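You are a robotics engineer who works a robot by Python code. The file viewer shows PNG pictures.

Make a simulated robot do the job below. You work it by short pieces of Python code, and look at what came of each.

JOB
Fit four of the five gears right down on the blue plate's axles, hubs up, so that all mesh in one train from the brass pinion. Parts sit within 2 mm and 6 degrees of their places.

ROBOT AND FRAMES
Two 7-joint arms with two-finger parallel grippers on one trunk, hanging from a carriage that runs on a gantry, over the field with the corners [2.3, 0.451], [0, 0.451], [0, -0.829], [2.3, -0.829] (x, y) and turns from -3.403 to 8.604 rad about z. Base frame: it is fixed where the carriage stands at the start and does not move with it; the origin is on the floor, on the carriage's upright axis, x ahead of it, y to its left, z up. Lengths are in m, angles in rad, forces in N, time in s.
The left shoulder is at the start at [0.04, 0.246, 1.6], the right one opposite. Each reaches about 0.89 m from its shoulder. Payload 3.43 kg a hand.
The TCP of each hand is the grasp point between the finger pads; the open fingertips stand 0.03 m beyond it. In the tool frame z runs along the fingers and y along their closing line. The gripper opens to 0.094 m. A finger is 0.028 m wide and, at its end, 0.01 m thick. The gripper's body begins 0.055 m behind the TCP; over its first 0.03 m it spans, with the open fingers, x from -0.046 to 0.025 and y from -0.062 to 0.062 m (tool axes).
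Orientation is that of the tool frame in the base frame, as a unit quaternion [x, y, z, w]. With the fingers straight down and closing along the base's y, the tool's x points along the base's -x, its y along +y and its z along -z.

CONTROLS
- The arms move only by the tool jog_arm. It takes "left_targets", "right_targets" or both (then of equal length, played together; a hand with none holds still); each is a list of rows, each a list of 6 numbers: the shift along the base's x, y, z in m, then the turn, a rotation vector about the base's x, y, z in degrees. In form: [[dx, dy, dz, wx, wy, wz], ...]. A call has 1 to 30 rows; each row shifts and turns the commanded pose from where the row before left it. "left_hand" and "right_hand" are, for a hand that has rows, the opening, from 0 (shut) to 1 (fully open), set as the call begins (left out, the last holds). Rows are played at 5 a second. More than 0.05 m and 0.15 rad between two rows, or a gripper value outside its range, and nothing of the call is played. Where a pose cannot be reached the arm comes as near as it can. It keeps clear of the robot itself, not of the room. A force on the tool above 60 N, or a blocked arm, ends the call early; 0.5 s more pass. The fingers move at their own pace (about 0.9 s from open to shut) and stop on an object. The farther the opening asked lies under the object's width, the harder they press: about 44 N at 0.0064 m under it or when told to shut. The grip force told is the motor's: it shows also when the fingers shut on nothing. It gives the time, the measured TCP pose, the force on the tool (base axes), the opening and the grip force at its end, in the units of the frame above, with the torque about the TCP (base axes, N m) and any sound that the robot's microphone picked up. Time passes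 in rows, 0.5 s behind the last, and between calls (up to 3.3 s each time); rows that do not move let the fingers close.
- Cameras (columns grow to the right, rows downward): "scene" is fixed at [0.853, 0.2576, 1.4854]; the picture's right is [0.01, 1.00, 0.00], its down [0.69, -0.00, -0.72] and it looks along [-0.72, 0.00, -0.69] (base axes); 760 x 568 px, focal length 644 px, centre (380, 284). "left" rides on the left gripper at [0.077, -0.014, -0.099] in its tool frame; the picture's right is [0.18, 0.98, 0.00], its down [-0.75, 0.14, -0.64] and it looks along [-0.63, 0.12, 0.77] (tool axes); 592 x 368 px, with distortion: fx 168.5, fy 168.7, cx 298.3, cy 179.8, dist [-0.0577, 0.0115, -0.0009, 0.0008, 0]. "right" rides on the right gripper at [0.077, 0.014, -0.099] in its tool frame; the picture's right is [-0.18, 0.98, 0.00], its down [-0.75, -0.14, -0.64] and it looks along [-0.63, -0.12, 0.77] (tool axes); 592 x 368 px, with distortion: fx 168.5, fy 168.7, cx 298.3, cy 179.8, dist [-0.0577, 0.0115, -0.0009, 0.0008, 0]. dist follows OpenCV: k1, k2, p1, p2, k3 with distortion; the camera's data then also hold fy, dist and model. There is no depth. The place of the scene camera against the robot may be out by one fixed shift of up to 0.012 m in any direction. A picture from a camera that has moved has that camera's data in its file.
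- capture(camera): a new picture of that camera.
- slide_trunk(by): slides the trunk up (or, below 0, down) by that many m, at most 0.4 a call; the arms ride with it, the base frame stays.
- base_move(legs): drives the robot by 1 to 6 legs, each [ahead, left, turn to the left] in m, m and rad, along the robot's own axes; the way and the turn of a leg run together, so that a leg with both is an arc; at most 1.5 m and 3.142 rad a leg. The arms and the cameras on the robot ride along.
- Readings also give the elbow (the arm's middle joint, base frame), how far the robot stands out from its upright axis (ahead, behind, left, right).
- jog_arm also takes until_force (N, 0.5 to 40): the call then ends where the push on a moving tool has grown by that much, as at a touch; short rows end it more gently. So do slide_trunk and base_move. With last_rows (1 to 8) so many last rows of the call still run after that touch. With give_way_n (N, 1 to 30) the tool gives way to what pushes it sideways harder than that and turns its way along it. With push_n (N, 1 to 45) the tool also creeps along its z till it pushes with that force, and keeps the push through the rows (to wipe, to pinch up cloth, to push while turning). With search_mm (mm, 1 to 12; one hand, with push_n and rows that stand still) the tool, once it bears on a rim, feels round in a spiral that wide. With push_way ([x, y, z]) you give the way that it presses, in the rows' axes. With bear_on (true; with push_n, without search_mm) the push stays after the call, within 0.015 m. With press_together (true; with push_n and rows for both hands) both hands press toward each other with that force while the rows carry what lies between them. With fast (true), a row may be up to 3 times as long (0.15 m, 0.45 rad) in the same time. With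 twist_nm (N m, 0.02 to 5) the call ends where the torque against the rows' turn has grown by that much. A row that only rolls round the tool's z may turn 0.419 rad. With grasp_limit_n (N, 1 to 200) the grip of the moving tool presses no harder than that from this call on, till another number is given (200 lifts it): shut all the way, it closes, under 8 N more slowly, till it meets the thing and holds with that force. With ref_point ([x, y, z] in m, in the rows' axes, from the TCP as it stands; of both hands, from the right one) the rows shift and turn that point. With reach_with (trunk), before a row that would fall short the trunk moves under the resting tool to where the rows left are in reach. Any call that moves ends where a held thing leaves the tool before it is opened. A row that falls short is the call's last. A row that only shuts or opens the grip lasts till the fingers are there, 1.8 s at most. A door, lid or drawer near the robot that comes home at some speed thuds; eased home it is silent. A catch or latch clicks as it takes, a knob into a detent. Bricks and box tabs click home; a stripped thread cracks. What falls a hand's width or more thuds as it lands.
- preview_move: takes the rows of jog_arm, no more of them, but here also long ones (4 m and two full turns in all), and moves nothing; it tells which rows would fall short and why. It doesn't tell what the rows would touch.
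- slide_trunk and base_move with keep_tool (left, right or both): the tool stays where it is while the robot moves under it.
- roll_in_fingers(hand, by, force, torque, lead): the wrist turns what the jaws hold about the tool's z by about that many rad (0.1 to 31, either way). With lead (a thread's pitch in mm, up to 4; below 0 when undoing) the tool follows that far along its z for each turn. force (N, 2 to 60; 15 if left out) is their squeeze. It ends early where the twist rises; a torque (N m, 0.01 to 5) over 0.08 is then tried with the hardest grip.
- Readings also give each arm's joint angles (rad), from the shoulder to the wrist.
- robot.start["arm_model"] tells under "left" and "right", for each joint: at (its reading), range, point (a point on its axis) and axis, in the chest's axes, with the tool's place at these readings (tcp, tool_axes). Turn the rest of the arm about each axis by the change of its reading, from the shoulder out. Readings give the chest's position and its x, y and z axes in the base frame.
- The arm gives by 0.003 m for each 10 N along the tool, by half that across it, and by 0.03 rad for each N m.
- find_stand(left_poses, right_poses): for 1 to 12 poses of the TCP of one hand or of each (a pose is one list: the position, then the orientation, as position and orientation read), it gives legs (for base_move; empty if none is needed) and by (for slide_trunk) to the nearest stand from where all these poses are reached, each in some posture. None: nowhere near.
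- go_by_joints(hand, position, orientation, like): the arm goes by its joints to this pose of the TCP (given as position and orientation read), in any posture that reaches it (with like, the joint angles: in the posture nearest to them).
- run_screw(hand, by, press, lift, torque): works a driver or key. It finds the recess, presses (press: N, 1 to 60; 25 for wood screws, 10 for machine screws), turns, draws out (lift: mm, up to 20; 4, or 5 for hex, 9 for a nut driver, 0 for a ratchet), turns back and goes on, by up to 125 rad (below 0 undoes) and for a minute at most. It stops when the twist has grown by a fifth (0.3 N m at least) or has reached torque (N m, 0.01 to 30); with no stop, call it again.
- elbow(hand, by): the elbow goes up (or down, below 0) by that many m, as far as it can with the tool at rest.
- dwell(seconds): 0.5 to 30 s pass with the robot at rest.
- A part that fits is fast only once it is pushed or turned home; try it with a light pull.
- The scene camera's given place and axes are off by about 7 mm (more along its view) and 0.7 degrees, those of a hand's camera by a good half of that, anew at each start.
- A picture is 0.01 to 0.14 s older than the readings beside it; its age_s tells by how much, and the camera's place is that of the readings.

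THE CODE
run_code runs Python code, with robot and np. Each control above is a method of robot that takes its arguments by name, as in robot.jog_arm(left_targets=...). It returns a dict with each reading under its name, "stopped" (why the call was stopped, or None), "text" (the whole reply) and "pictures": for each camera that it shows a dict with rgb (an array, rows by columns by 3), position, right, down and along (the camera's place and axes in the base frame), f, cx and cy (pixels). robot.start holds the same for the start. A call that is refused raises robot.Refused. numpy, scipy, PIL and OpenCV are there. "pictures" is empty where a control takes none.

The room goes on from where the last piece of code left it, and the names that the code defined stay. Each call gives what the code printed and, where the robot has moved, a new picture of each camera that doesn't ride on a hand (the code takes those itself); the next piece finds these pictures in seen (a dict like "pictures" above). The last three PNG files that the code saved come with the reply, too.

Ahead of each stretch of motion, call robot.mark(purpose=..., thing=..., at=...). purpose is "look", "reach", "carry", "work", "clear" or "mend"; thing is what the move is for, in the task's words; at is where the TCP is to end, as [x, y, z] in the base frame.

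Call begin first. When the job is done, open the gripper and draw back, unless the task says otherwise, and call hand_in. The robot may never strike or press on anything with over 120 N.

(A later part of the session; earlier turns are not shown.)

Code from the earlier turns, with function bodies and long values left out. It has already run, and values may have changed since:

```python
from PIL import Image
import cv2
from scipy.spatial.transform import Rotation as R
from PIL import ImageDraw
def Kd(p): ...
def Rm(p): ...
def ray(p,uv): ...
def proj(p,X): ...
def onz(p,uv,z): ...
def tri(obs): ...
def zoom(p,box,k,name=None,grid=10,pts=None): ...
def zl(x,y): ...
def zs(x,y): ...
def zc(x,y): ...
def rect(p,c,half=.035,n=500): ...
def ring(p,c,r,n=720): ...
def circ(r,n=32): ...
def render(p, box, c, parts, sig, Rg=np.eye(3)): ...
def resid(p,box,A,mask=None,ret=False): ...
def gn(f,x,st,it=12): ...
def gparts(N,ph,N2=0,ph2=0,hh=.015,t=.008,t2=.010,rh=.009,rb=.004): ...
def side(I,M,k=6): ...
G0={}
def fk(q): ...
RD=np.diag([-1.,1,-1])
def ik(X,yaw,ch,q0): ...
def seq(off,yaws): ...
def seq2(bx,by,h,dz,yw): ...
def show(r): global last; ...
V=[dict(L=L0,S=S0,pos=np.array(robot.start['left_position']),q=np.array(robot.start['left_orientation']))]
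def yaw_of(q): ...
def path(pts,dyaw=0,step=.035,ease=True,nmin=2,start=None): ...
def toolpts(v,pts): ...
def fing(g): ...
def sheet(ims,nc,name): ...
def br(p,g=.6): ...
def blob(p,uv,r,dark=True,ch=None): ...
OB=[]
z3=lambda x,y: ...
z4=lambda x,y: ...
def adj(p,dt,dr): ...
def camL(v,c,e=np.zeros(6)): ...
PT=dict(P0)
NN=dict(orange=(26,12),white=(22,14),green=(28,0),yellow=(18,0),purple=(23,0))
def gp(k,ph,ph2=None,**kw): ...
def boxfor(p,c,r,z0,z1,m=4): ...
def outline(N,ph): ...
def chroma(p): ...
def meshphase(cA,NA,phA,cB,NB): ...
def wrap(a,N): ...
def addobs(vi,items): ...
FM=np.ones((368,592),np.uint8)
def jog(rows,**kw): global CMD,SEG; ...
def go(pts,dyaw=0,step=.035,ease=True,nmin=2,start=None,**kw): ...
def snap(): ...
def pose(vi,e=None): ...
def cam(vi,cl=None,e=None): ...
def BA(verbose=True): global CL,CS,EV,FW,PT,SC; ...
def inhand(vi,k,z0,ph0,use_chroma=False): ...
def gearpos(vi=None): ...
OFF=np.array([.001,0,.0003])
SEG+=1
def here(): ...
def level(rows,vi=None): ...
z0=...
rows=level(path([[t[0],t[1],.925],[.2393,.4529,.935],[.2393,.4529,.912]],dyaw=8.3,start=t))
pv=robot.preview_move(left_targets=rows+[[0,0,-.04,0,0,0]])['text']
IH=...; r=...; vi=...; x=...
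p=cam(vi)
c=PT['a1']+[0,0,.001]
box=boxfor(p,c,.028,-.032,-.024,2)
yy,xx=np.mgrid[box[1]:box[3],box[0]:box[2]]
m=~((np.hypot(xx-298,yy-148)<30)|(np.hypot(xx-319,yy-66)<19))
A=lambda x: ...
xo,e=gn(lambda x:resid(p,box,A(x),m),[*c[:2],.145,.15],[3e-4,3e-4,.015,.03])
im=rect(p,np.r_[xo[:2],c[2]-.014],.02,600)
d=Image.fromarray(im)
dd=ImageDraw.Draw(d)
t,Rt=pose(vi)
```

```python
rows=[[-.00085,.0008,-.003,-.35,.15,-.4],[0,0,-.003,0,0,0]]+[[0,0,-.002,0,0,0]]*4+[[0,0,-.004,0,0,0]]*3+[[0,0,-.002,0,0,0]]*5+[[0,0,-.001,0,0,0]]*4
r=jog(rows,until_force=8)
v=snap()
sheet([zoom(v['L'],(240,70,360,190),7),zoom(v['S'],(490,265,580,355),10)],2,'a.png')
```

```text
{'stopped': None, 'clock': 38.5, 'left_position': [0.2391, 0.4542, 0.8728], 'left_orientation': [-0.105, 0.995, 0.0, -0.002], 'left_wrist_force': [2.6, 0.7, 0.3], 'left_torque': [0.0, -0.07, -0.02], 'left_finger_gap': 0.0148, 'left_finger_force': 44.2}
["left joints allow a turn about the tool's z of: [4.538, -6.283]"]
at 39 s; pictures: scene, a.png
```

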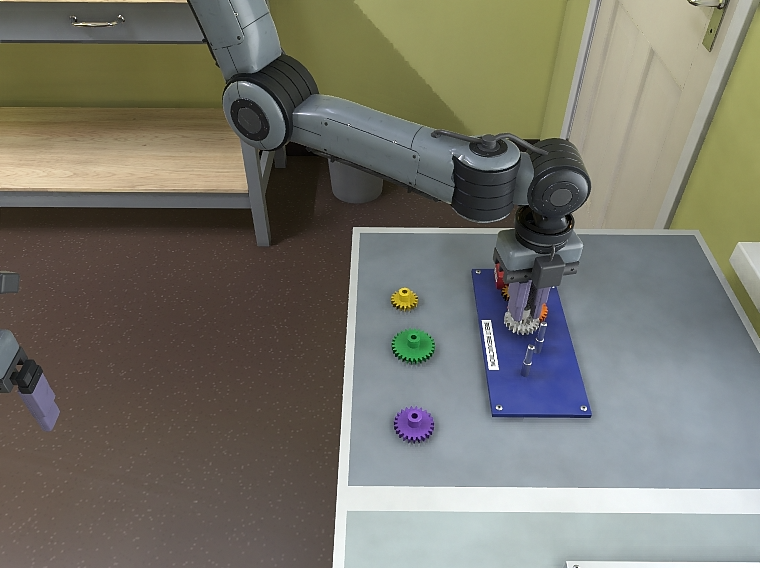

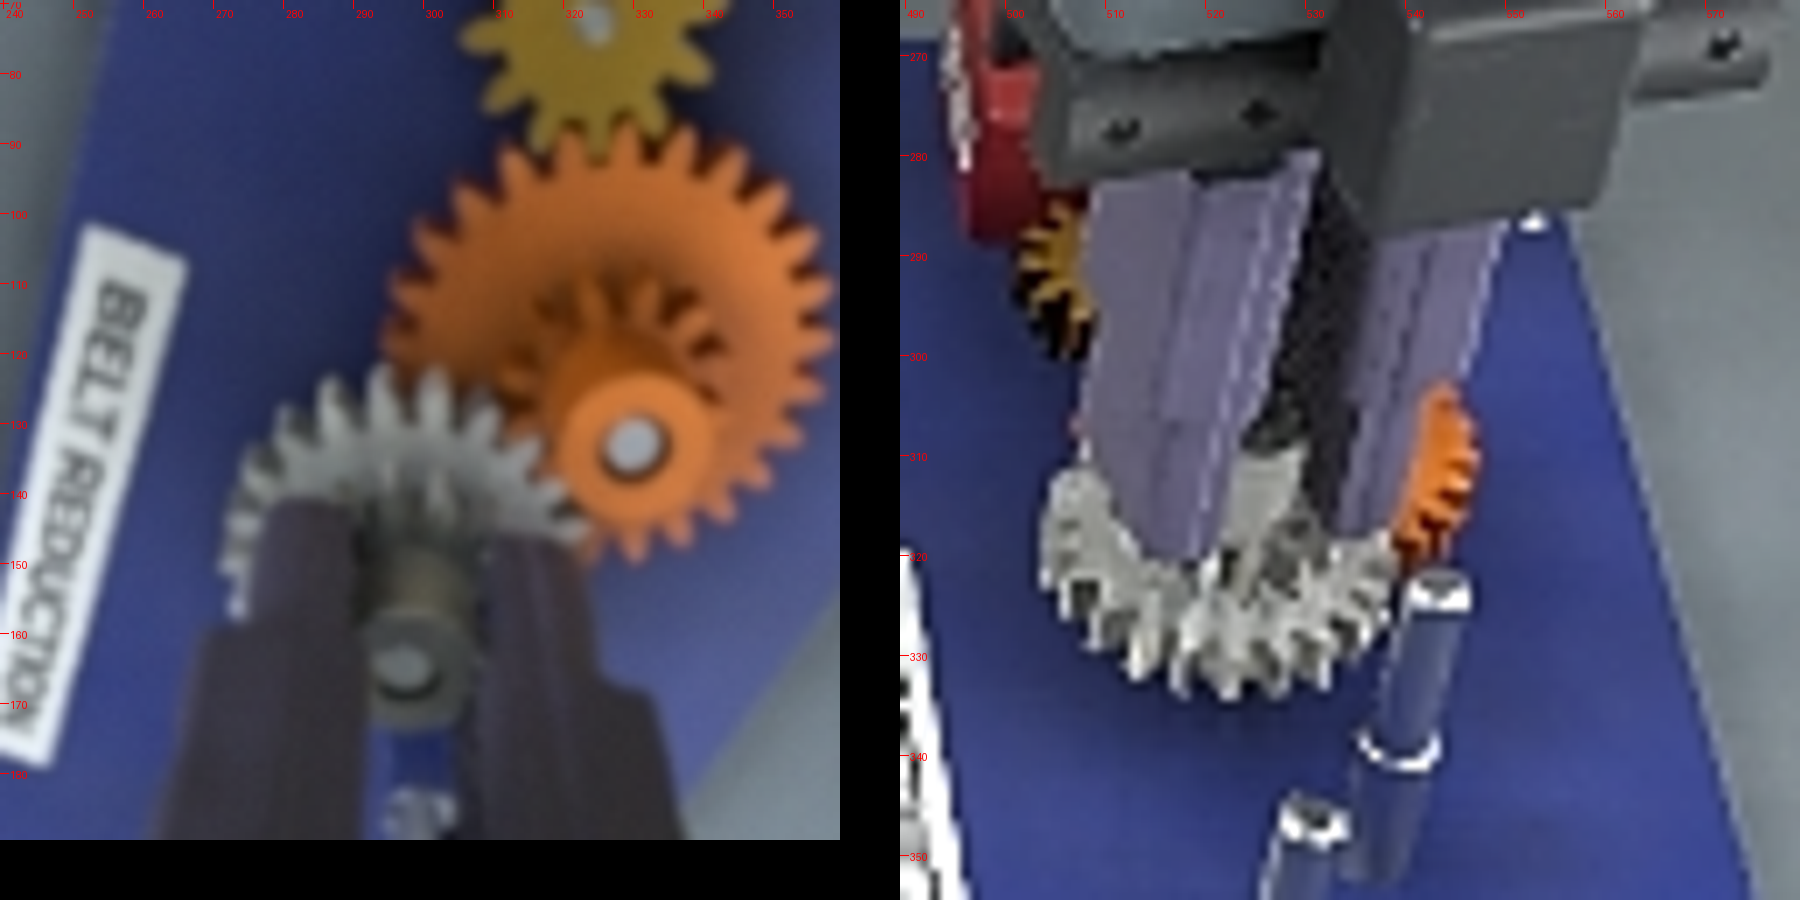

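```python
robot.mark(purpose='work',thing='white gear',at=[0.239,0.4535,0.8715])
r=jog([[.0003,0,-.001,0,0,0],[0,0,-.001,0,0,0],[0,0,-.001,0,0,0]],until_force=5)
v=snap();vi=len(V)-1;print(vi)
addobs(18,[('pin',6,0),('a1',6,0),('green',6,1),('purple',3,1)])
addobs(vi,[('pin',6,0),('a1',6,0),('green',6,1),('purple',3,1)]);BA()
print(pose(18)[0],np.round((gearpos()-PT['a2'])*1e3,2))
sheet([zoom(v['L'],(240,70,360,190),7),zoom(v['S'],(490,265,580,355),10)],2,'a.png')
phW=np.radians(21.4+7.9)
print(np.degrees(meshphase(PT['a2'],14,phW,PT['a3'],28)),np.degrees(G0['green'][2][2]))
```

```text
{'stopped': "stopped in row 3 (left hand): the force on the tool changed by as much as was asked; the commanded pose now lies on the row's line, as far along as the tool got", 'clock': 39.7, 'left_position': [0.2391, 0.4542, 0.8726], 'left_orientation': [-0.104, 0.995, 0.0, -0.002], 'left_wrist_force': [2.1, -0.6, 0.3], 'left_torque': [-0.04, -0.08, 0.02], 'left_finger_gap': 0.0148, 'left_finger_force': 44.3}
["left joints allow a turn about the tool's z of: [4.538, -6.283]", "stopped in row 3 (left hand): the force on the tool changed by as much as was asked; the commanded pose now lies on the row's line, as far along as the tool got"]
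19
pin [324.4  72.6] [ 1.34 -0.17]
a1 [330.  132.9] [ 1.34 -0.16]
green [128.5 115.8] [ 2.05 -0.34]
purple [147.5 205.2] [ 1.29 -0.54]
pin [324.4  72.6] [ 1.31 -0.2 ]
a1 [330. 133.] [ 1.33 -0.18]
green [128.4 115.8] [ 1.99 -0.42]
purple [147.5 205.3] [ 1.32 -0.5 ]
rms 0.6184911106240665 CL [-1.   0.8  6.4 -1.1  3.2  4.2] CS [-6.5  2.1 -4.6  3.3 -2.9 11.5] FW [13.9  0.7 29.7]
{'a1': [208.9, 468.3, 841.5], 'a2': [239.6, 453.8, 851.1], 'a3': [277.5, 471.8, 860.8], 'a4': [317.4, 448.6, 860.8], 'green': [267.0, 303.9, 820.6], 'orange': [495.5, 361.2, 830.8], 'pin': [175.8, 449.1, 820.0], 'purple': [394.5, 301.0, 820.7], 's1': [120.0, 407.7, 807.9], 's3': [371.2, 408.6, 807.9], 's4': [371.7, 514.6, 807.9], 'white': [86.5, 324.8, 830.8], 'yellow': [178.1, 293.6, 820.5]}
[38.27, 33.96, 41.92, 46.22]
view 19 [239.16 453.46 872.03] [ 0.04  0.14 11.9 ] minus cmd [ 1.95 -0.89  3.15]
[0.23910818 0.45345208 0.87209061] [-0.43 -0.28  2.64]
4.297485764692509 6.58935049787211
at 40 s; pictures: scene, a.png
```

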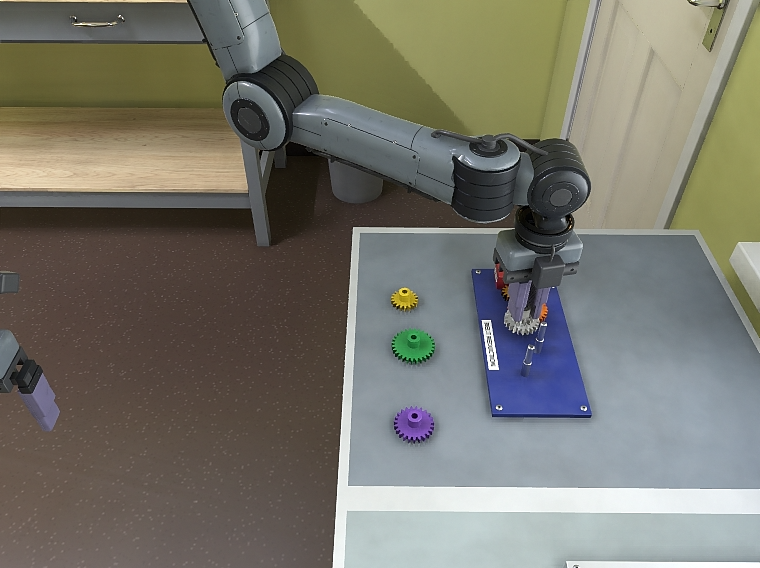

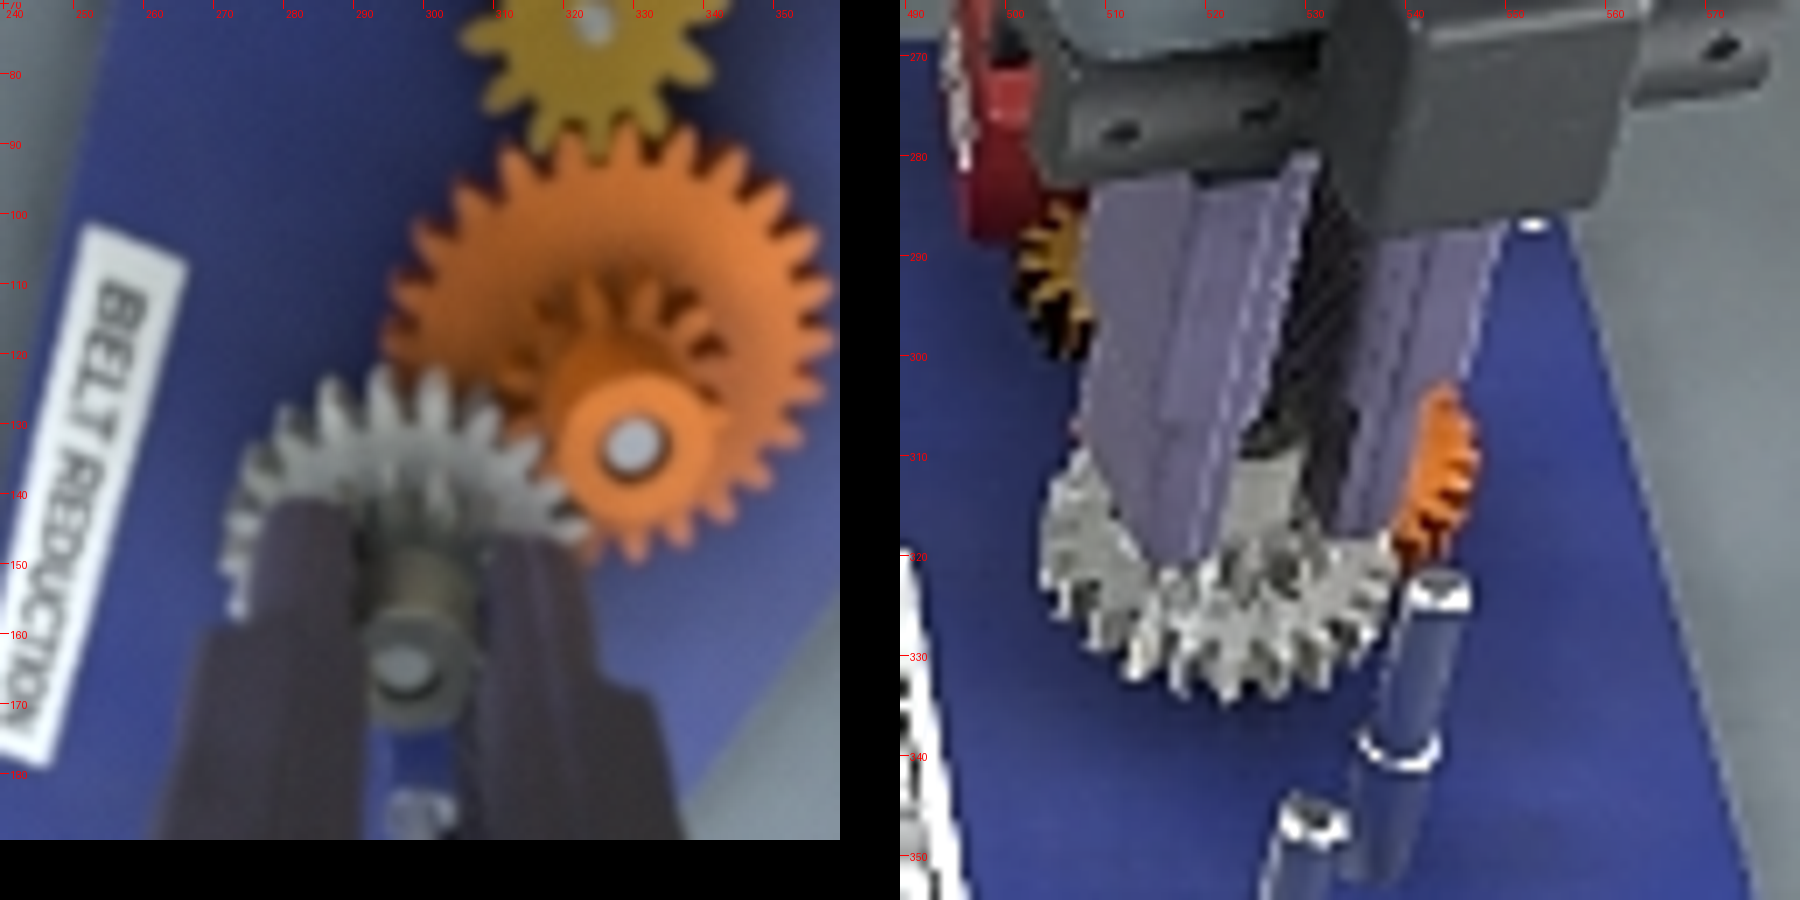

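```python
t=pose(vi)[0];CMD=t-OFF;V[vi]['cmd']=CMD.copy();SEG+=1
robot.mark(purpose='clear',thing='white gear',at=[0.239,0.4535,0.905])
r=jog([[0]*6],left_hand=.4)
v=snap()
robot.mark(purpose='reach',thing='green gear',at=[0.267,0.3039,0.839])
rows=path([[t[0],t[1],.92],[.2675,.304,.90],[.2675,.304,.87]],dyaw=-6,start=t)
pv=robot.preview_move(left_targets=rows+[[0,0,-.032,0,0,0]])['text'];print(pv)
if r['left_finger_gap']>.03 and pv.startswith('every'):
    r=jog(rows);v2=snap();vi=len(V)-1
    sheet([zoom(v['L'],(240,80,360,200),7),zoom(v2['L'],(240,80,360,200),7),zoom(v2['L'],(380,20,590,230),4),zoom(v2['S'],(490,265,574,349),10)],2,'a.png')
```

```text
{'stopped': None, 'clock': 40.5, 'left_position': [0.2388, 0.4542, 0.8714], 'left_orientation': [-0.105, 0.995, 0.0, -0.002], 'left_wrist_force': [-0.2, -0.2, 0.2], 'left_torque': [0.01, 0.01, -0.02], 'left_finger_gap': 0.0379, 'left_finger_force': 0.1}
['left_mean force: [1.05, 0.08, -0.25]', 'right_mean force: [0.04, -0.12, -0.25]', "left joints allow a turn about the tool's z of: [4.538, -6.283]"]
every row is in reach
{'stopped': None, 'clock': 42.6, 'left_position': [0.2671, 0.3038, 0.8704], 'left_orientation': [-0.053, 0.999, 0.001, -0.002], 'left_wrist_force': [0.5, 0.6, 0.1], 'left_torque': [0.0, 0.01, 0.0], 'left_finger_gap': 0.0379, 'left_finger_force': 0.1}
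["left joints allow a turn about the tool's z of: [3.142, -4.887]"]
at 43 s; pictures: scene, a.png
```

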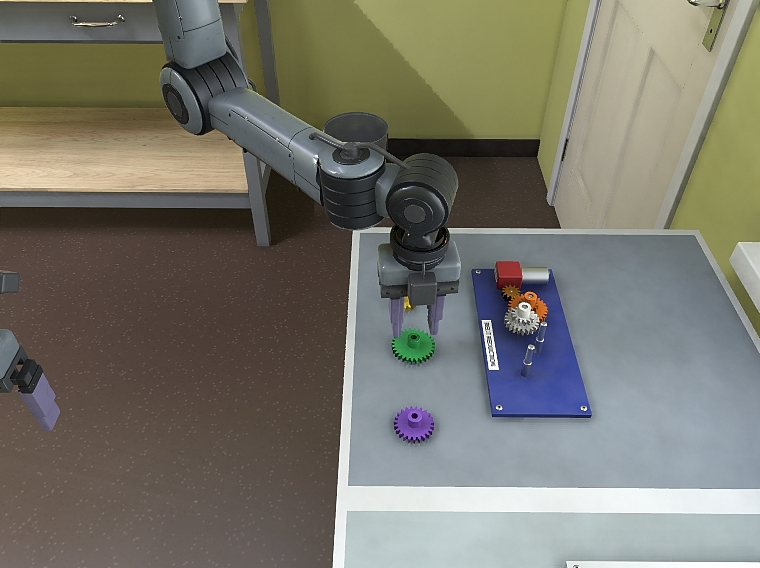

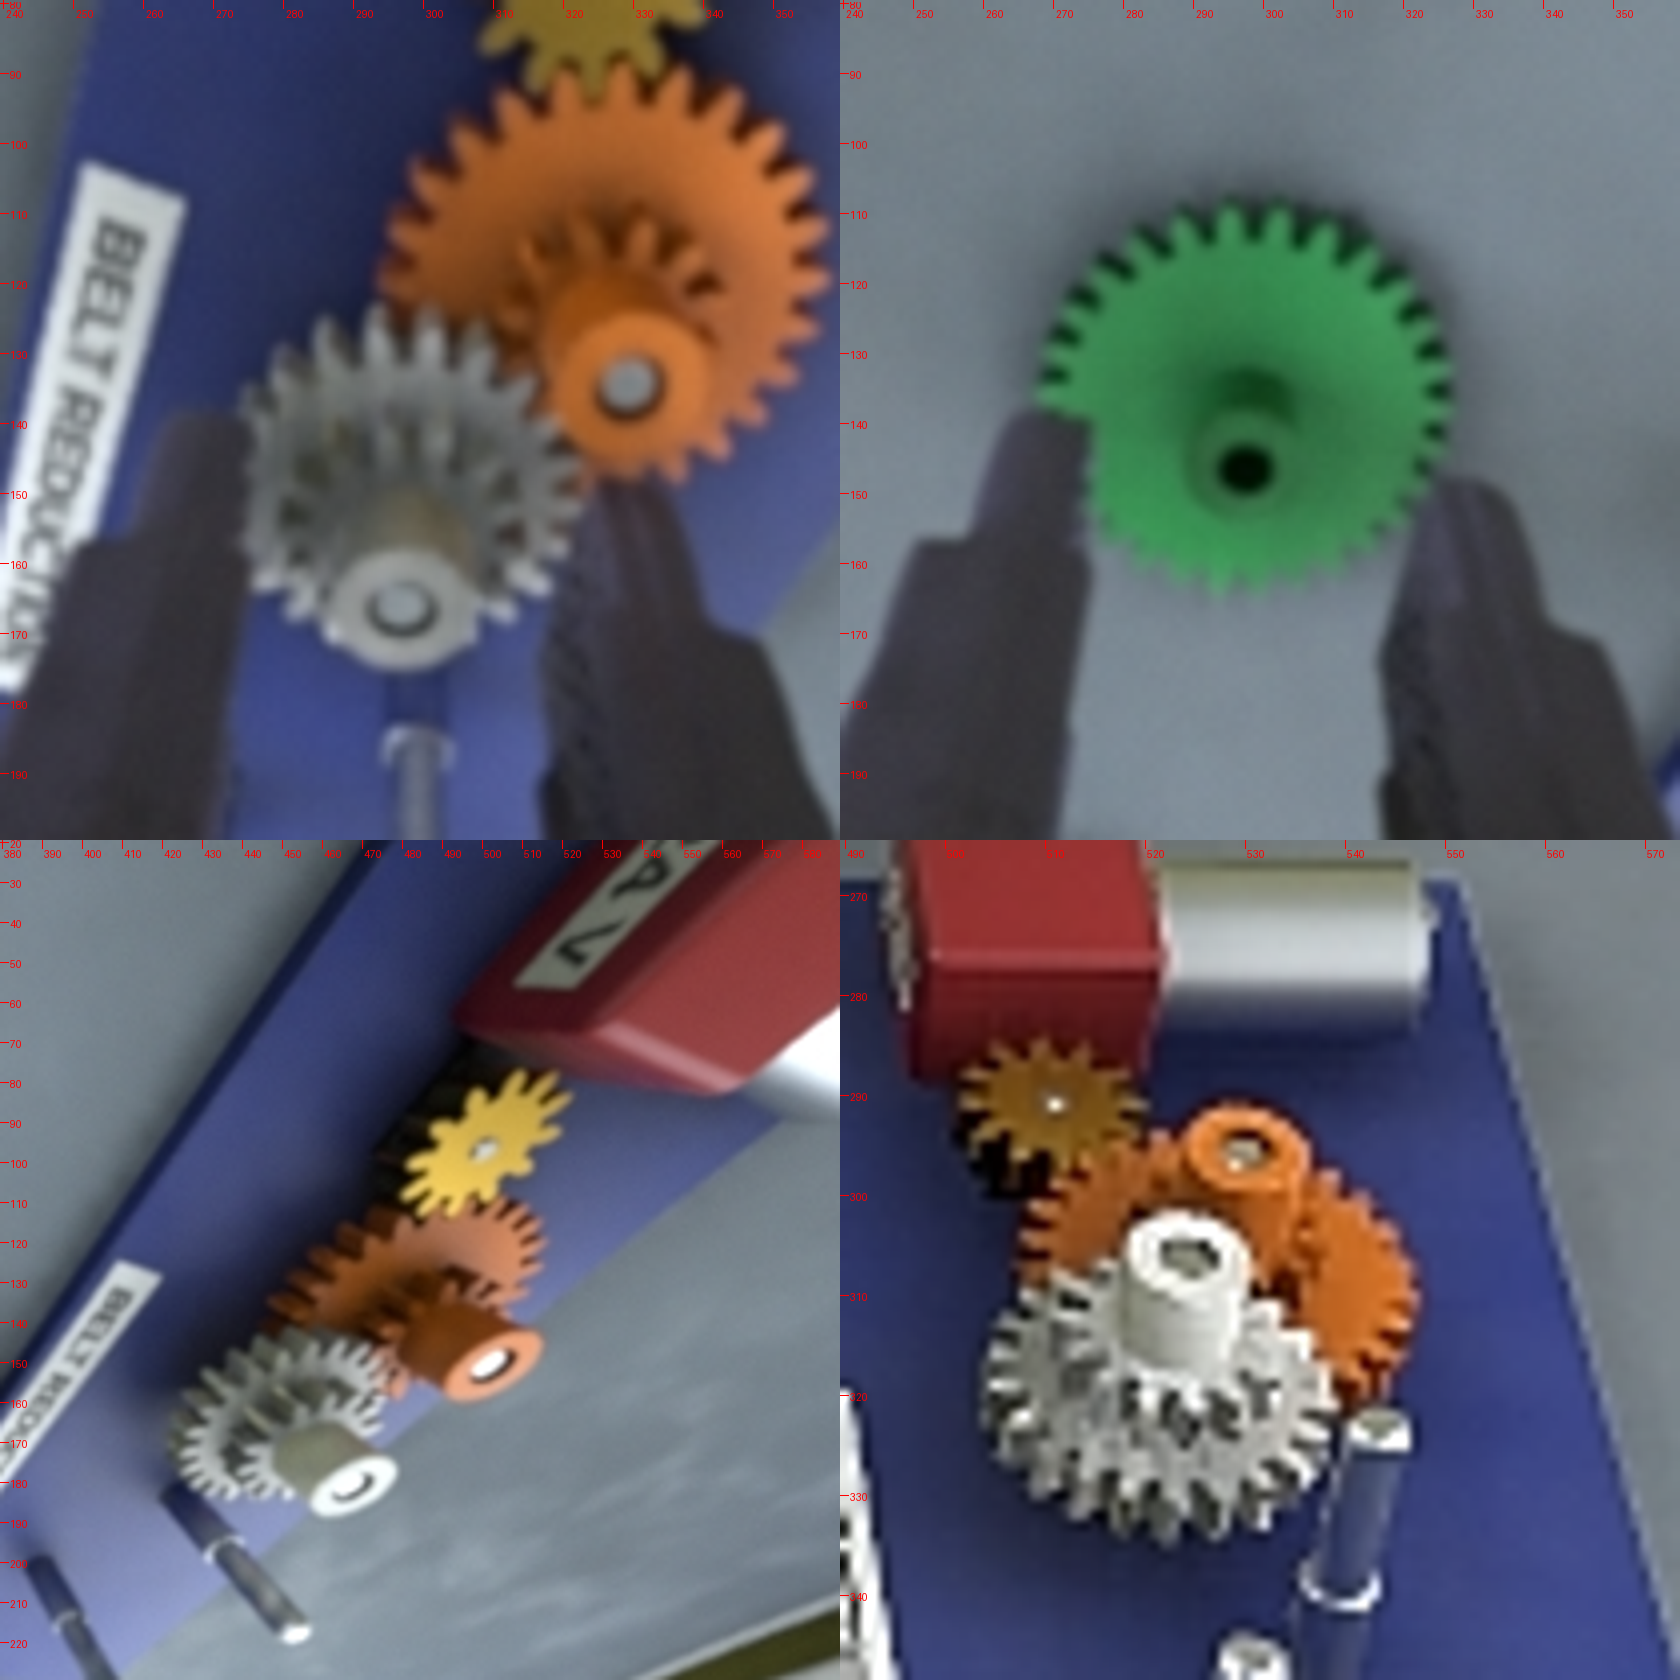

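```python
addobs(20,[('pin',6,0),('a1',6,0),('green',6,1),('purple',3,1)])
addobs(vi,[('green',6.5,1),('pin',4,0),('a1',6,0),('a3',5,0)]);BA()
t=pose(vi)[0];g=PT['green']
if np.linalg.norm((t-g)[:2])<.003:
  r=go([[g[0]+.0005,g[1],g[2]+.0183]],step=.012,until_force=5,start=t)
  if not r['stopped']:
    v=snap()
    r=jog([[0]*6],left_hand=0)
    v2=snap();vi=len(V)-1
    sheet([zoom(v['L'],(240,100,360,210),7),zoom(v2['L'],(240,100,360,210),7)],2,'a.png')
    addobs(vi-1,[('green',7.5,1),('pin',4,0),('a1',6,0)]);BA()
    z0=pose(vi-1)[0][2]-PT['green'][2]
    x,i1=inhand(vi,'green',z0,(.02,0));i1.save('b.png')
```

```text
pin [323.8  74.4] [-0.68  0.9 ]
a1 [329.3 134.1] [-0.64  0.84]
green [128.5 117. ] [-1.3   0.64]
purple [147.5 205.7] [-1.    0.66]
green [297.4 146.6] [-0.22 -0.54]
pin [501.   97.3] [ 3.1  -0.07]
a1 [501.6 150.4] [2.69 0.03]
a3 [453.7 218.1] [0.83 0.67]
rms 0.6452739435369454 CL [-1.   1.   6.5 -0.2  3.4  5.1] CS [-6.3  2.1 -4.9  3.2 -2.2 11.3] FW [13.8  0.7 29.7]
{'a1': [208.7, 468.1, 842.3], 'a2': [239.7, 453.6, 851.6], 'a3': [277.5, 471.7, 861.0], 'a4': [317.4, 448.5, 861.1], 'green': [266.9, 303.9, 820.7], 'orange': [495.4, 361.1, 831.0], 'pin': [175.7, 449.1, 821.0], 'purple': [394.3, 300.9, 820.9], 's1': [120.0, 407.7, 808.1], 's3': [371.1, 408.5, 808.1], 's4': [371.7, 514.4, 808.1], 'white': [86.4, 324.9, 831.0], 'yellow': [178.1, 293.7, 820.7]}
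[38.05, 34.27, 41.94, 46.13]
view 21 [267.44 303.91 869.33] [0.01 0.31 5.97] minus cmd [ 0.94 -0.09 -0.37]
{'stopped': None, 'clock': 44.3, 'left_position': [0.2669, 0.3049, 0.8394], 'left_orientation': [-0.053, 0.999, 0.001, -0.002], 'left_wrist_force': [0.0, 0.9, 0.2], 'left_torque': [-0.03, -0.01, -0.02], 'left_finger_gap': 0.0379, 'left_finger_force': 0.0}
["left joints allow a turn about the tool's z of: [3.491, -5.236]"]
{'stopped': None, 'clock': 45.0, 'left_position': [0.2669, 0.3048, 0.8393], 'left_orientation': [-0.053, 0.999, 0.001, -0.002], 'left_wrist_force': [-0.9, -0.2, -0.4], 'left_torque': [-0.01, 0.0, -0.02], 'left_finger_gap': 0.0148, 'left_finger_force': 44.3}
['left_mean force: [0.09, -0.07, -0.01]', 'right_mean force: [0.08, -0.06, -0.05]', "left joints allow a turn about the tool's z of: [3.491, -5.236]"]
green [296.6 165.7] [1.1  0.05]
pin [545.6 108.8] [2.44 0.59]
a1 [542.6 172.3] [2.62 0.35]
rms 0.6489934132508476 CL [-1.1  1.1  6.5 -0.2  3.6  5.2] CS [-6.4  2.1 -5.1  3.3 -1.9 11.4] FW [13.8  0.6 29.7]
{'a1': [208.5, 468.0, 842.8], 'a2': [239.7, 453.6, 851.9], 'a3': [277.4, 471.8, 861.2], 'a4': [317.3, 448.5, 861.2], 'green': [266.8, 304.0, 820.9], 'orange': [495.2, 361.2, 831.1], 'pin': [175.7, 449.1, 821.5], 'purple': [394.1, 301.0, 821.0], 's1': [120.0, 407.8, 808.2], 's3': [371.0, 408.6, 808.2], 's4': [371.5, 514.5, 808.2], 'white': [86.4, 324.9, 831.1], 'yellow': [178.1, 293.8, 820.8]}
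out ('S', 'white') [-0.25  0.5 ]
out ('S', 'a1') [-0.07 -0.85]
[37.87, 34.38, 41.92, 46.15]
view 23 [266.99 304.75 838.62] [0.09 0.26 6.  ] minus cmd [ 0.56  0.76 -0.79]
in hand mm [-1.65  0.76] phase [4. 0.] sig 3.13 rms 8.59 bore [ -0.27   0.27 -17.71]
at 45 s; pictures: scene, a.png, b.png
```

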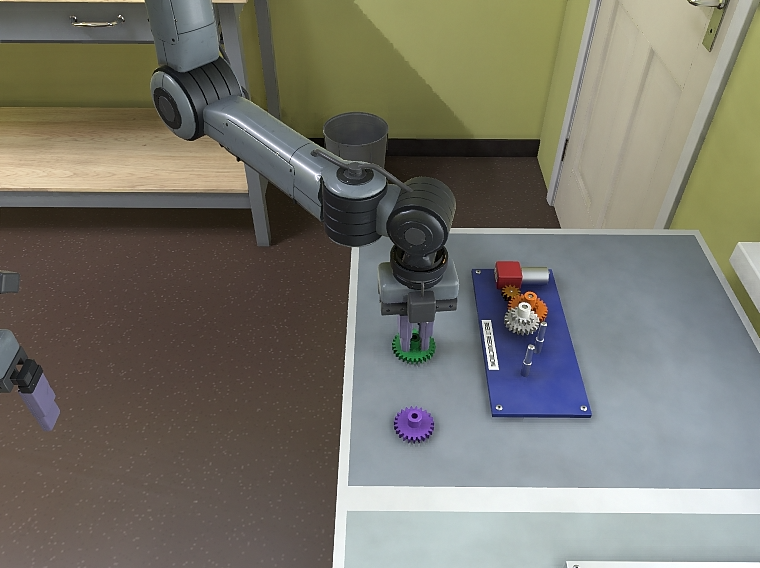

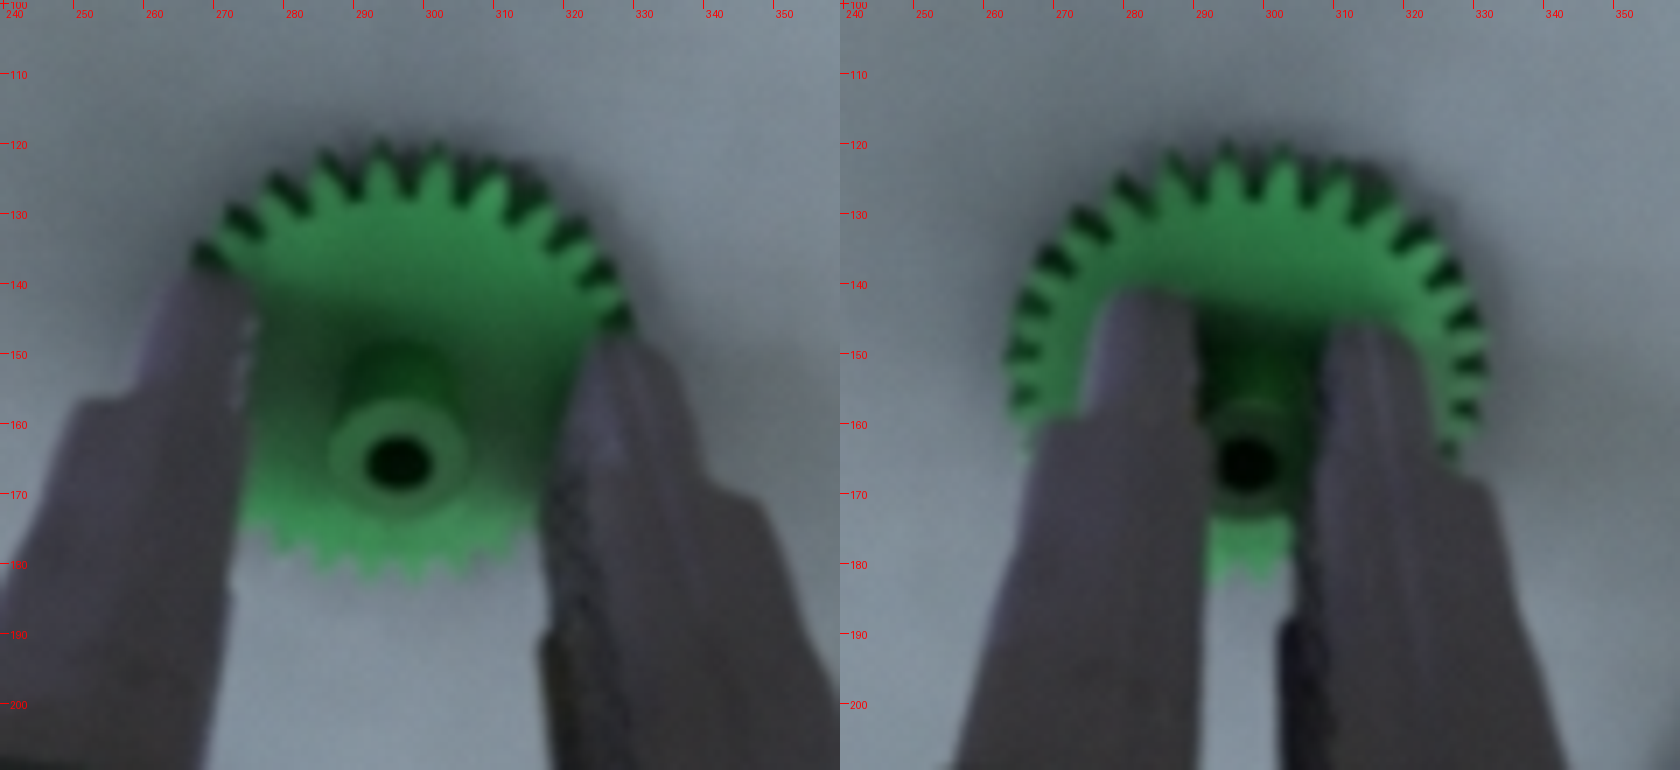

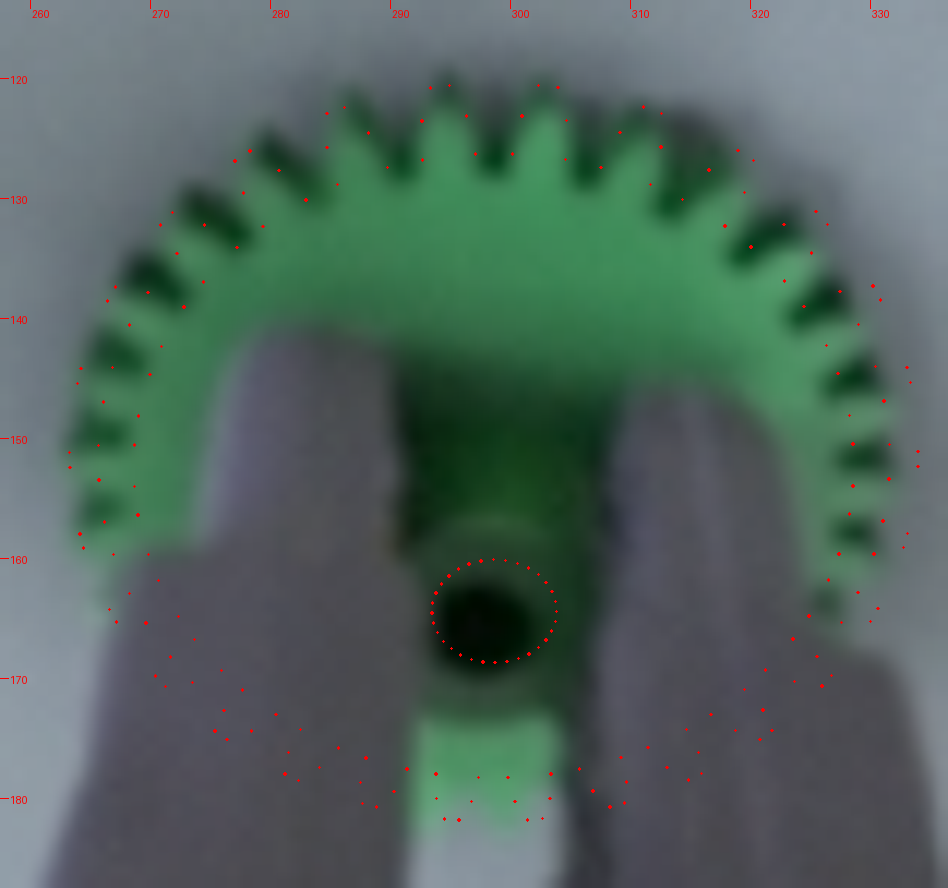

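```python
OB[:]=[(o[0],'a1t',o[2],o[3]) if o[1]=='a1' and o[0]!='S' and o[0]>=12 else o for o in OB];PT['a1t']=PT['a1'].copy();BA()
def annulus(p,box,c,r0,r1):
    m=np.zeros(p['rgb'].shape[:2],np.uint8)
    for r_,val in((r1,1),(r0,0)):cv2.fillPoly(m,[np.round(proj(p,np.c_[circ(r_),np.zeros(32)]+c)).astype(np.int32)],val)
    return m[box[1]:box[3],box[0]:box[2]]
def inhand(vi,k,z0,ph0):
    p=cam(vi);t,Rt=pose(vi);Rg=Rt.as_matrix()@RD;N=NN[k][0]
    H=.032 if NN[k][1] else .022
    box=boxfor(p,t+[0,0,-z0],N*.001+.002,-H,-H+.008);m=FM[box[1]:box[3],box[0]:box[2]]*annulus(p,box,t-[0,0,z0+H-.008],N*.001-.005,N*.001+.008)
    A=lambda x:render(p,box,t+Rg@[x[0],x[1],-z0],gp(k,x[2],ph0[1]),.85,Rg)
    x,e=gn(lambda x:resid(p,box,A(x),m),[0,0,ph0[0]],[3e-4,3e-4,.015],20)
    u=blob(p,proj(p,t+Rg@[x[0],x[1],-z0])[0],6);b=Rg.T@(onz(p,u,t[2]-z0)-t)
    print(k,'in hand mm',np.round(x[:2]*1e3,2),'phase',np.degrees(x[2]).round(1),'rms',round(e,2),'bore',np.round(b*1e3,2))
    o=outline(N,x[2]);pts=proj(p,(np.vstack([np.c_[o,np.full(len(o),-H+.008)],np.c_[circ(.0041),np.zeros(32)]])+[x[0],x[1],-z0])@Rg.T+t)
    return x,zoom(br(p,.8),box,12,pts=pts)
inhand(9,'orange',pose(5)[0][2]-PT['orange'][2],(.03,.07));inhand(16,'white',pose(15)[0][2]-PT['white'][2],(.014,.3))
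z0=pose(22)[0][2]-PT['green'][2]
x,i1=inhand(23,'green',z0,(.03,0))
ims=[i1]
c=PT['a2']+[0,0,.001]
p=cam(20);box=boxfor(p,c,.024,-.032,-.024,2)
yy,xx=np.mgrid[box[1]:box[3],box[0]:box[2]];m=(~(((xx<278)&(yy>136))|((xx>317)&(yy>146))))*annulus(p,box,c-[0,0,.024],.0001,.025)
A=lambda x:render(p,box,np.r_[x[:2],c[2]],gp('white',x[2],x[3]),.85)
xw,e=gn(lambda x:resid(p,box,A(x),m),[*c[:2],.22,.51],[3e-4,3e-4,.015,.02]);print(np.round(xw,4),np.degrees(xw[2:4]),e);ims.append(side(*resid(p,box,A(xw),m,ret=True),7))
p=dict(SC);p['rgb']=V[23]['S']['rgb'];box=boxfor(p,c,.024,-.032,-.024,2);m=annulus(p,box,c-[0,0,.026],.0001,.025)
A=lambda x:render(p,box,np.r_[x[:2],c[2]],gp('white',x[2],x[3]),.4)
xs,e=gn(lambda x:resid(p,box,A(x),m),[*c[:2],.22,.51],[3e-4,3e-4,.015,.02]);print(np.round(xs,4),np.degrees(xs[2:4]),e);ims.append(side(*resid(p,box,A(xs),m,ret=True),10))
sheet(ims,3,'a.png')
```

```text
rms 0.6361561007266644 CL [-1.1  1.   6.5 -0.4  3.6  5.1] CS [-6.8  2.2 -4.7  3.  -2.8 11.2] FW [13.8  0.6 29.7]
{'a1': [208.8, 468.2, 841.2], 'a1t': [208.4, 468.0, 843.0], 'a2': [239.6, 453.9, 851.2], 'a3': [277.5, 471.7, 861.2], 'a4': [317.4, 448.5, 861.2], 'green': [266.9, 304.0, 820.7], 'orange': [495.3, 361.2, 831.0], 'pin': [175.7, 449.1, 821.6], 'purple': [394.2, 301.0, 820.9], 's1': [120.1, 407.7, 808.0], 's3': [371.0, 408.6, 808.0], 's4': [371.6, 514.5, 808.0], 'white': [86.5, 324.9, 831.0], 'yellow': [178.2, 293.7, 820.7]}
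out ('S', 'pin') [ 0.1  -1.06]
[38.25, 34.03, 41.86, 46.18]
view 23 [266.95 304.75 838.72] [0.09 0.26 6.  ] minus cmd [ 0.52  0.75 -0.69]
orange in hand mm [ 1.48 -0.04] phase 2.4 rms 4.04 bore [  0.61   0.12 -18.68]
white in hand mm [0.06 0.2 ] phase 0.7 rms 4.06 bore [ -0.49   0.15 -18.01]
green in hand mm [0.28 0.18] phase 1.9 rms 4.37 bore [ -0.12   0.27 -17.94]
[0.24   0.4538 0.2331 0.4963] [13.35557259 28.43751752] 10.853959451958065
[0.2381 0.4544 0.2289 0.5204] [13.11227961 29.81614122] 20.635063624421395
at 45 s; pictures: none, as the robot has not moved
```

```python
IH=np.r_[x[:2],-z0];t=pose(23)[0]
tg=PT['a3']+[-.0005,-.0002,0]-IH
robot.mark(purpose='carry',thing='green gear',at=[float(tg[0]),float(tg[1]),0.8714])
rows=path([[t[0],t[1],.905],[tg[0],tg[1]-.02,.935],[tg[0],tg[1],.93],[tg[0],tg[1],.913]],dyaw=-3.6,start=t)
pv=robot.preview_move(left_targets=rows+[[0,0,-.043,0,0,0]])['text'];print(pv)
if pv.startswith('every'):
    r=jog(rows);v=snap();vi=len(V)-1
    PT['a2t']=PT['a2']+[0,0,.0015]
    addobs(vi,[('pin',5,0),('a1t',5.5,0),('purple',4,1)]);BA()
    x,i1=inhand(vi,'green',z0,(.03,0))
    print(np.round((gearpos()-PT['a3'])*1e3,2))
    sheet([zoom(v['L'],(220,10,400,190),5),zoom(v['S'],(495,270,585,360),10)],2,'a.png')
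```

```text
every row is in reach
{'stopped': None, 'clock': 47.2, 'left_position': [0.2778, 0.4706, 0.9133], 'left_orientation': [-0.02, 1.0, 0.0, -0.003], 'left_wrist_force': [0.0, -0.1, -0.2], 'left_torque': [0.01, 0.0, -0.03], 'left_finger_gap': 0.0148, 'left_finger_force': 44.0}
["left joints allow a turn about the tool's z of: [3.142, -5.236]"]
pin out
a1t [312.8  59.6] [ 0.46 -0.09]
purple [168.3 180.7] [ 0.8  -0.83]
rms 0.6389445342943423 CL [-1.1  1.   6.5 -0.   3.6  5. ] CS [-6.8  2.4 -4.5  2.7 -2.9 11.2] FW [13.8  0.6 29.7]
{'a1': [208.8, 468.2, 841.1], 'a1t': [208.5, 468.0, 842.8], 'a2': [239.7, 453.9, 851.1], 'a3': [277.5, 471.7, 861.2], 'a4': [317.4, 448.5, 861.1], 'green': [266.9, 303.9, 820.7], 'orange': [495.3, 361.2, 830.9], 'pin': [175.7, 449.1, 821.5], 'purple': [394.3, 301.0, 820.9], 's1': [120.1, 407.7, 807.9], 's3': [371.1, 408.6, 807.9], 's4': [371.7, 514.5, 807.9], 'white': [86.5, 324.9, 830.9], 'yellow': [178.2, 293.7, 820.7]}
out ('S', 'pin') [ 0.12 -1.02]
[38.24, 34.04, 41.86, 46.18]
view 24 [277.1  470.76 913.01] [-0.05  0.32  2.25] minus cmd [ 0.91  0.14 -0.68]
green in hand mm [0.16 0.06] phase 1.7 rms 7.23 bore [ -0.29   0.32 -17.94]
[-0.25 -0.79 33.92]
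at 47 s; pictures: scene, a.png
```

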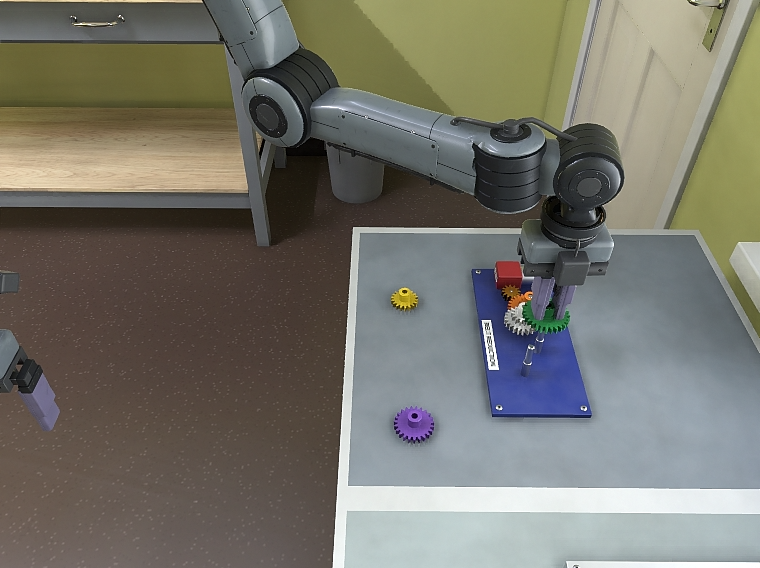

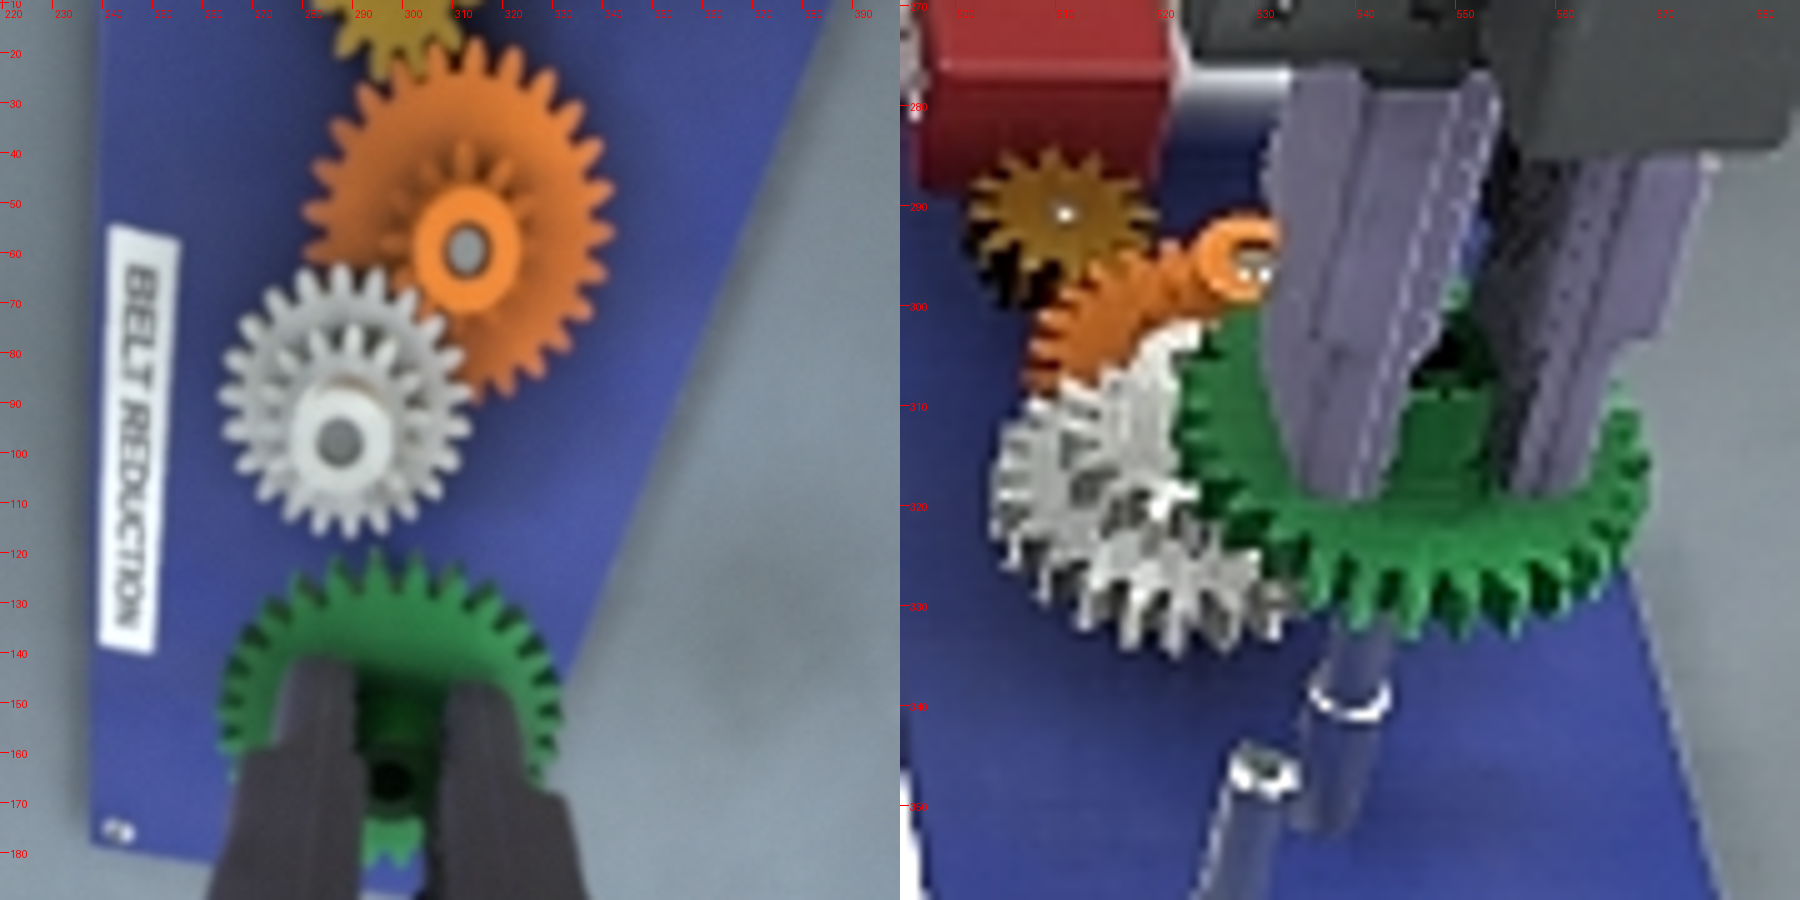

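```python
c=PT['a2']+[0,0,.002];p=cam(vi);box=boxfor(p,c,.024,-.032,-.024,2)
m=annulus(p,box,c-[0,0,.024],.0001,.026)
A=lambda x:render(p,box,np.r_[x[:2],c[2]],gp('white',x[2],x[3]),.85)
xw,e=gn(lambda x:resid(p,box,A(x),m),[*c[:2],.22,.51],[3e-4,3e-4,.015,.02]);print(np.round(xw,4),np.degrees(xw[2:4]),e)
print('need',np.degrees(meshphase(PT['a2'],14,xw[3],PT['a3'],28)),'have',2.25+1.8)
t,Rt=pose(vi);print(np.round((t+Rt.as_matrix()@RD@(IH-[0,0,.022])-PT['a3'])*1e3,2))
p=dict(SC);p['rgb']=V[vi]['S']['rgb'];c=gearpos();box=boxfor(p,c,.03,-.022,-.014,3)
yy,xx=np.mgrid[box[1]:box[3],box[0]:box[2]];m=((yy>321)&(xx>534))|((xx>565)&(yy>310))
A=lambda x:render(p,box,np.r_[x[:2],c[2]],gp('green',x[2]),.4)
x,e=gn(lambda x:resid(p,box,A(x),m),[*c[:2],.07],[3e-4,3e-4,.015]);print(np.round((x[:2]-c[:2])*1e3,2),np.degrees(x[2]),e)
```

```text
[0.2393 0.4537 0.2306 0.5165] [13.21167869 29.59336349] 15.451413426728065
need 3.7915437282013658 have 4.05
[-0.37 -0.81 11.92]
[-0.74  0.48] 3.7882417764415153 8.10519850385728
at 47 s; pictures: none, as the robot has not moved
```

```python
rows=[[-.0003,.00055,-.003,0,-.2,-.1],[0,0,-.004,0,0,0]]+[[0,0,-.002,0,0,0]]*4+[[0,0,-.004,0,0,0]]*3+[[0,0,-.002,0,0,0]]*6+[[0,0,-.001,0,0,0]]*6
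r=jog(rows,until_force=8)
v=snap();vi=len(V)-1
sheet([zoom(v['L'],(240,70,360,190),7),zoom(v['S'],(495,275,585,365),10)],2,'a.png')
```

```text
{'stopped': "stopped in row 21 (left hand): the force on the tool changed by as much as was asked; the commanded pose now lies on the row's line, as far along as the tool got", 'clock': 52.0, 'left_position': [0.278, 0.4721, 0.8715], 'left_orientation': [-0.02, 1.0, -0.001, -0.003], 'left_wrist_force': [-0.8, -0.3, 0.8], 'left_torque': [0.03, 0.0, 0.0], 'left_finger_gap': 0.0148, 'left_finger_force': 43.4}
["left joints allow a turn about the tool's z of: [4.189, -6.283]", "stopped in row 21 (left hand): the force on the tool changed by as much as was asked; the commanded pose now lies on the row's line, as far along as the tool got"]
at 52 s; pictures: scene, a.png
```

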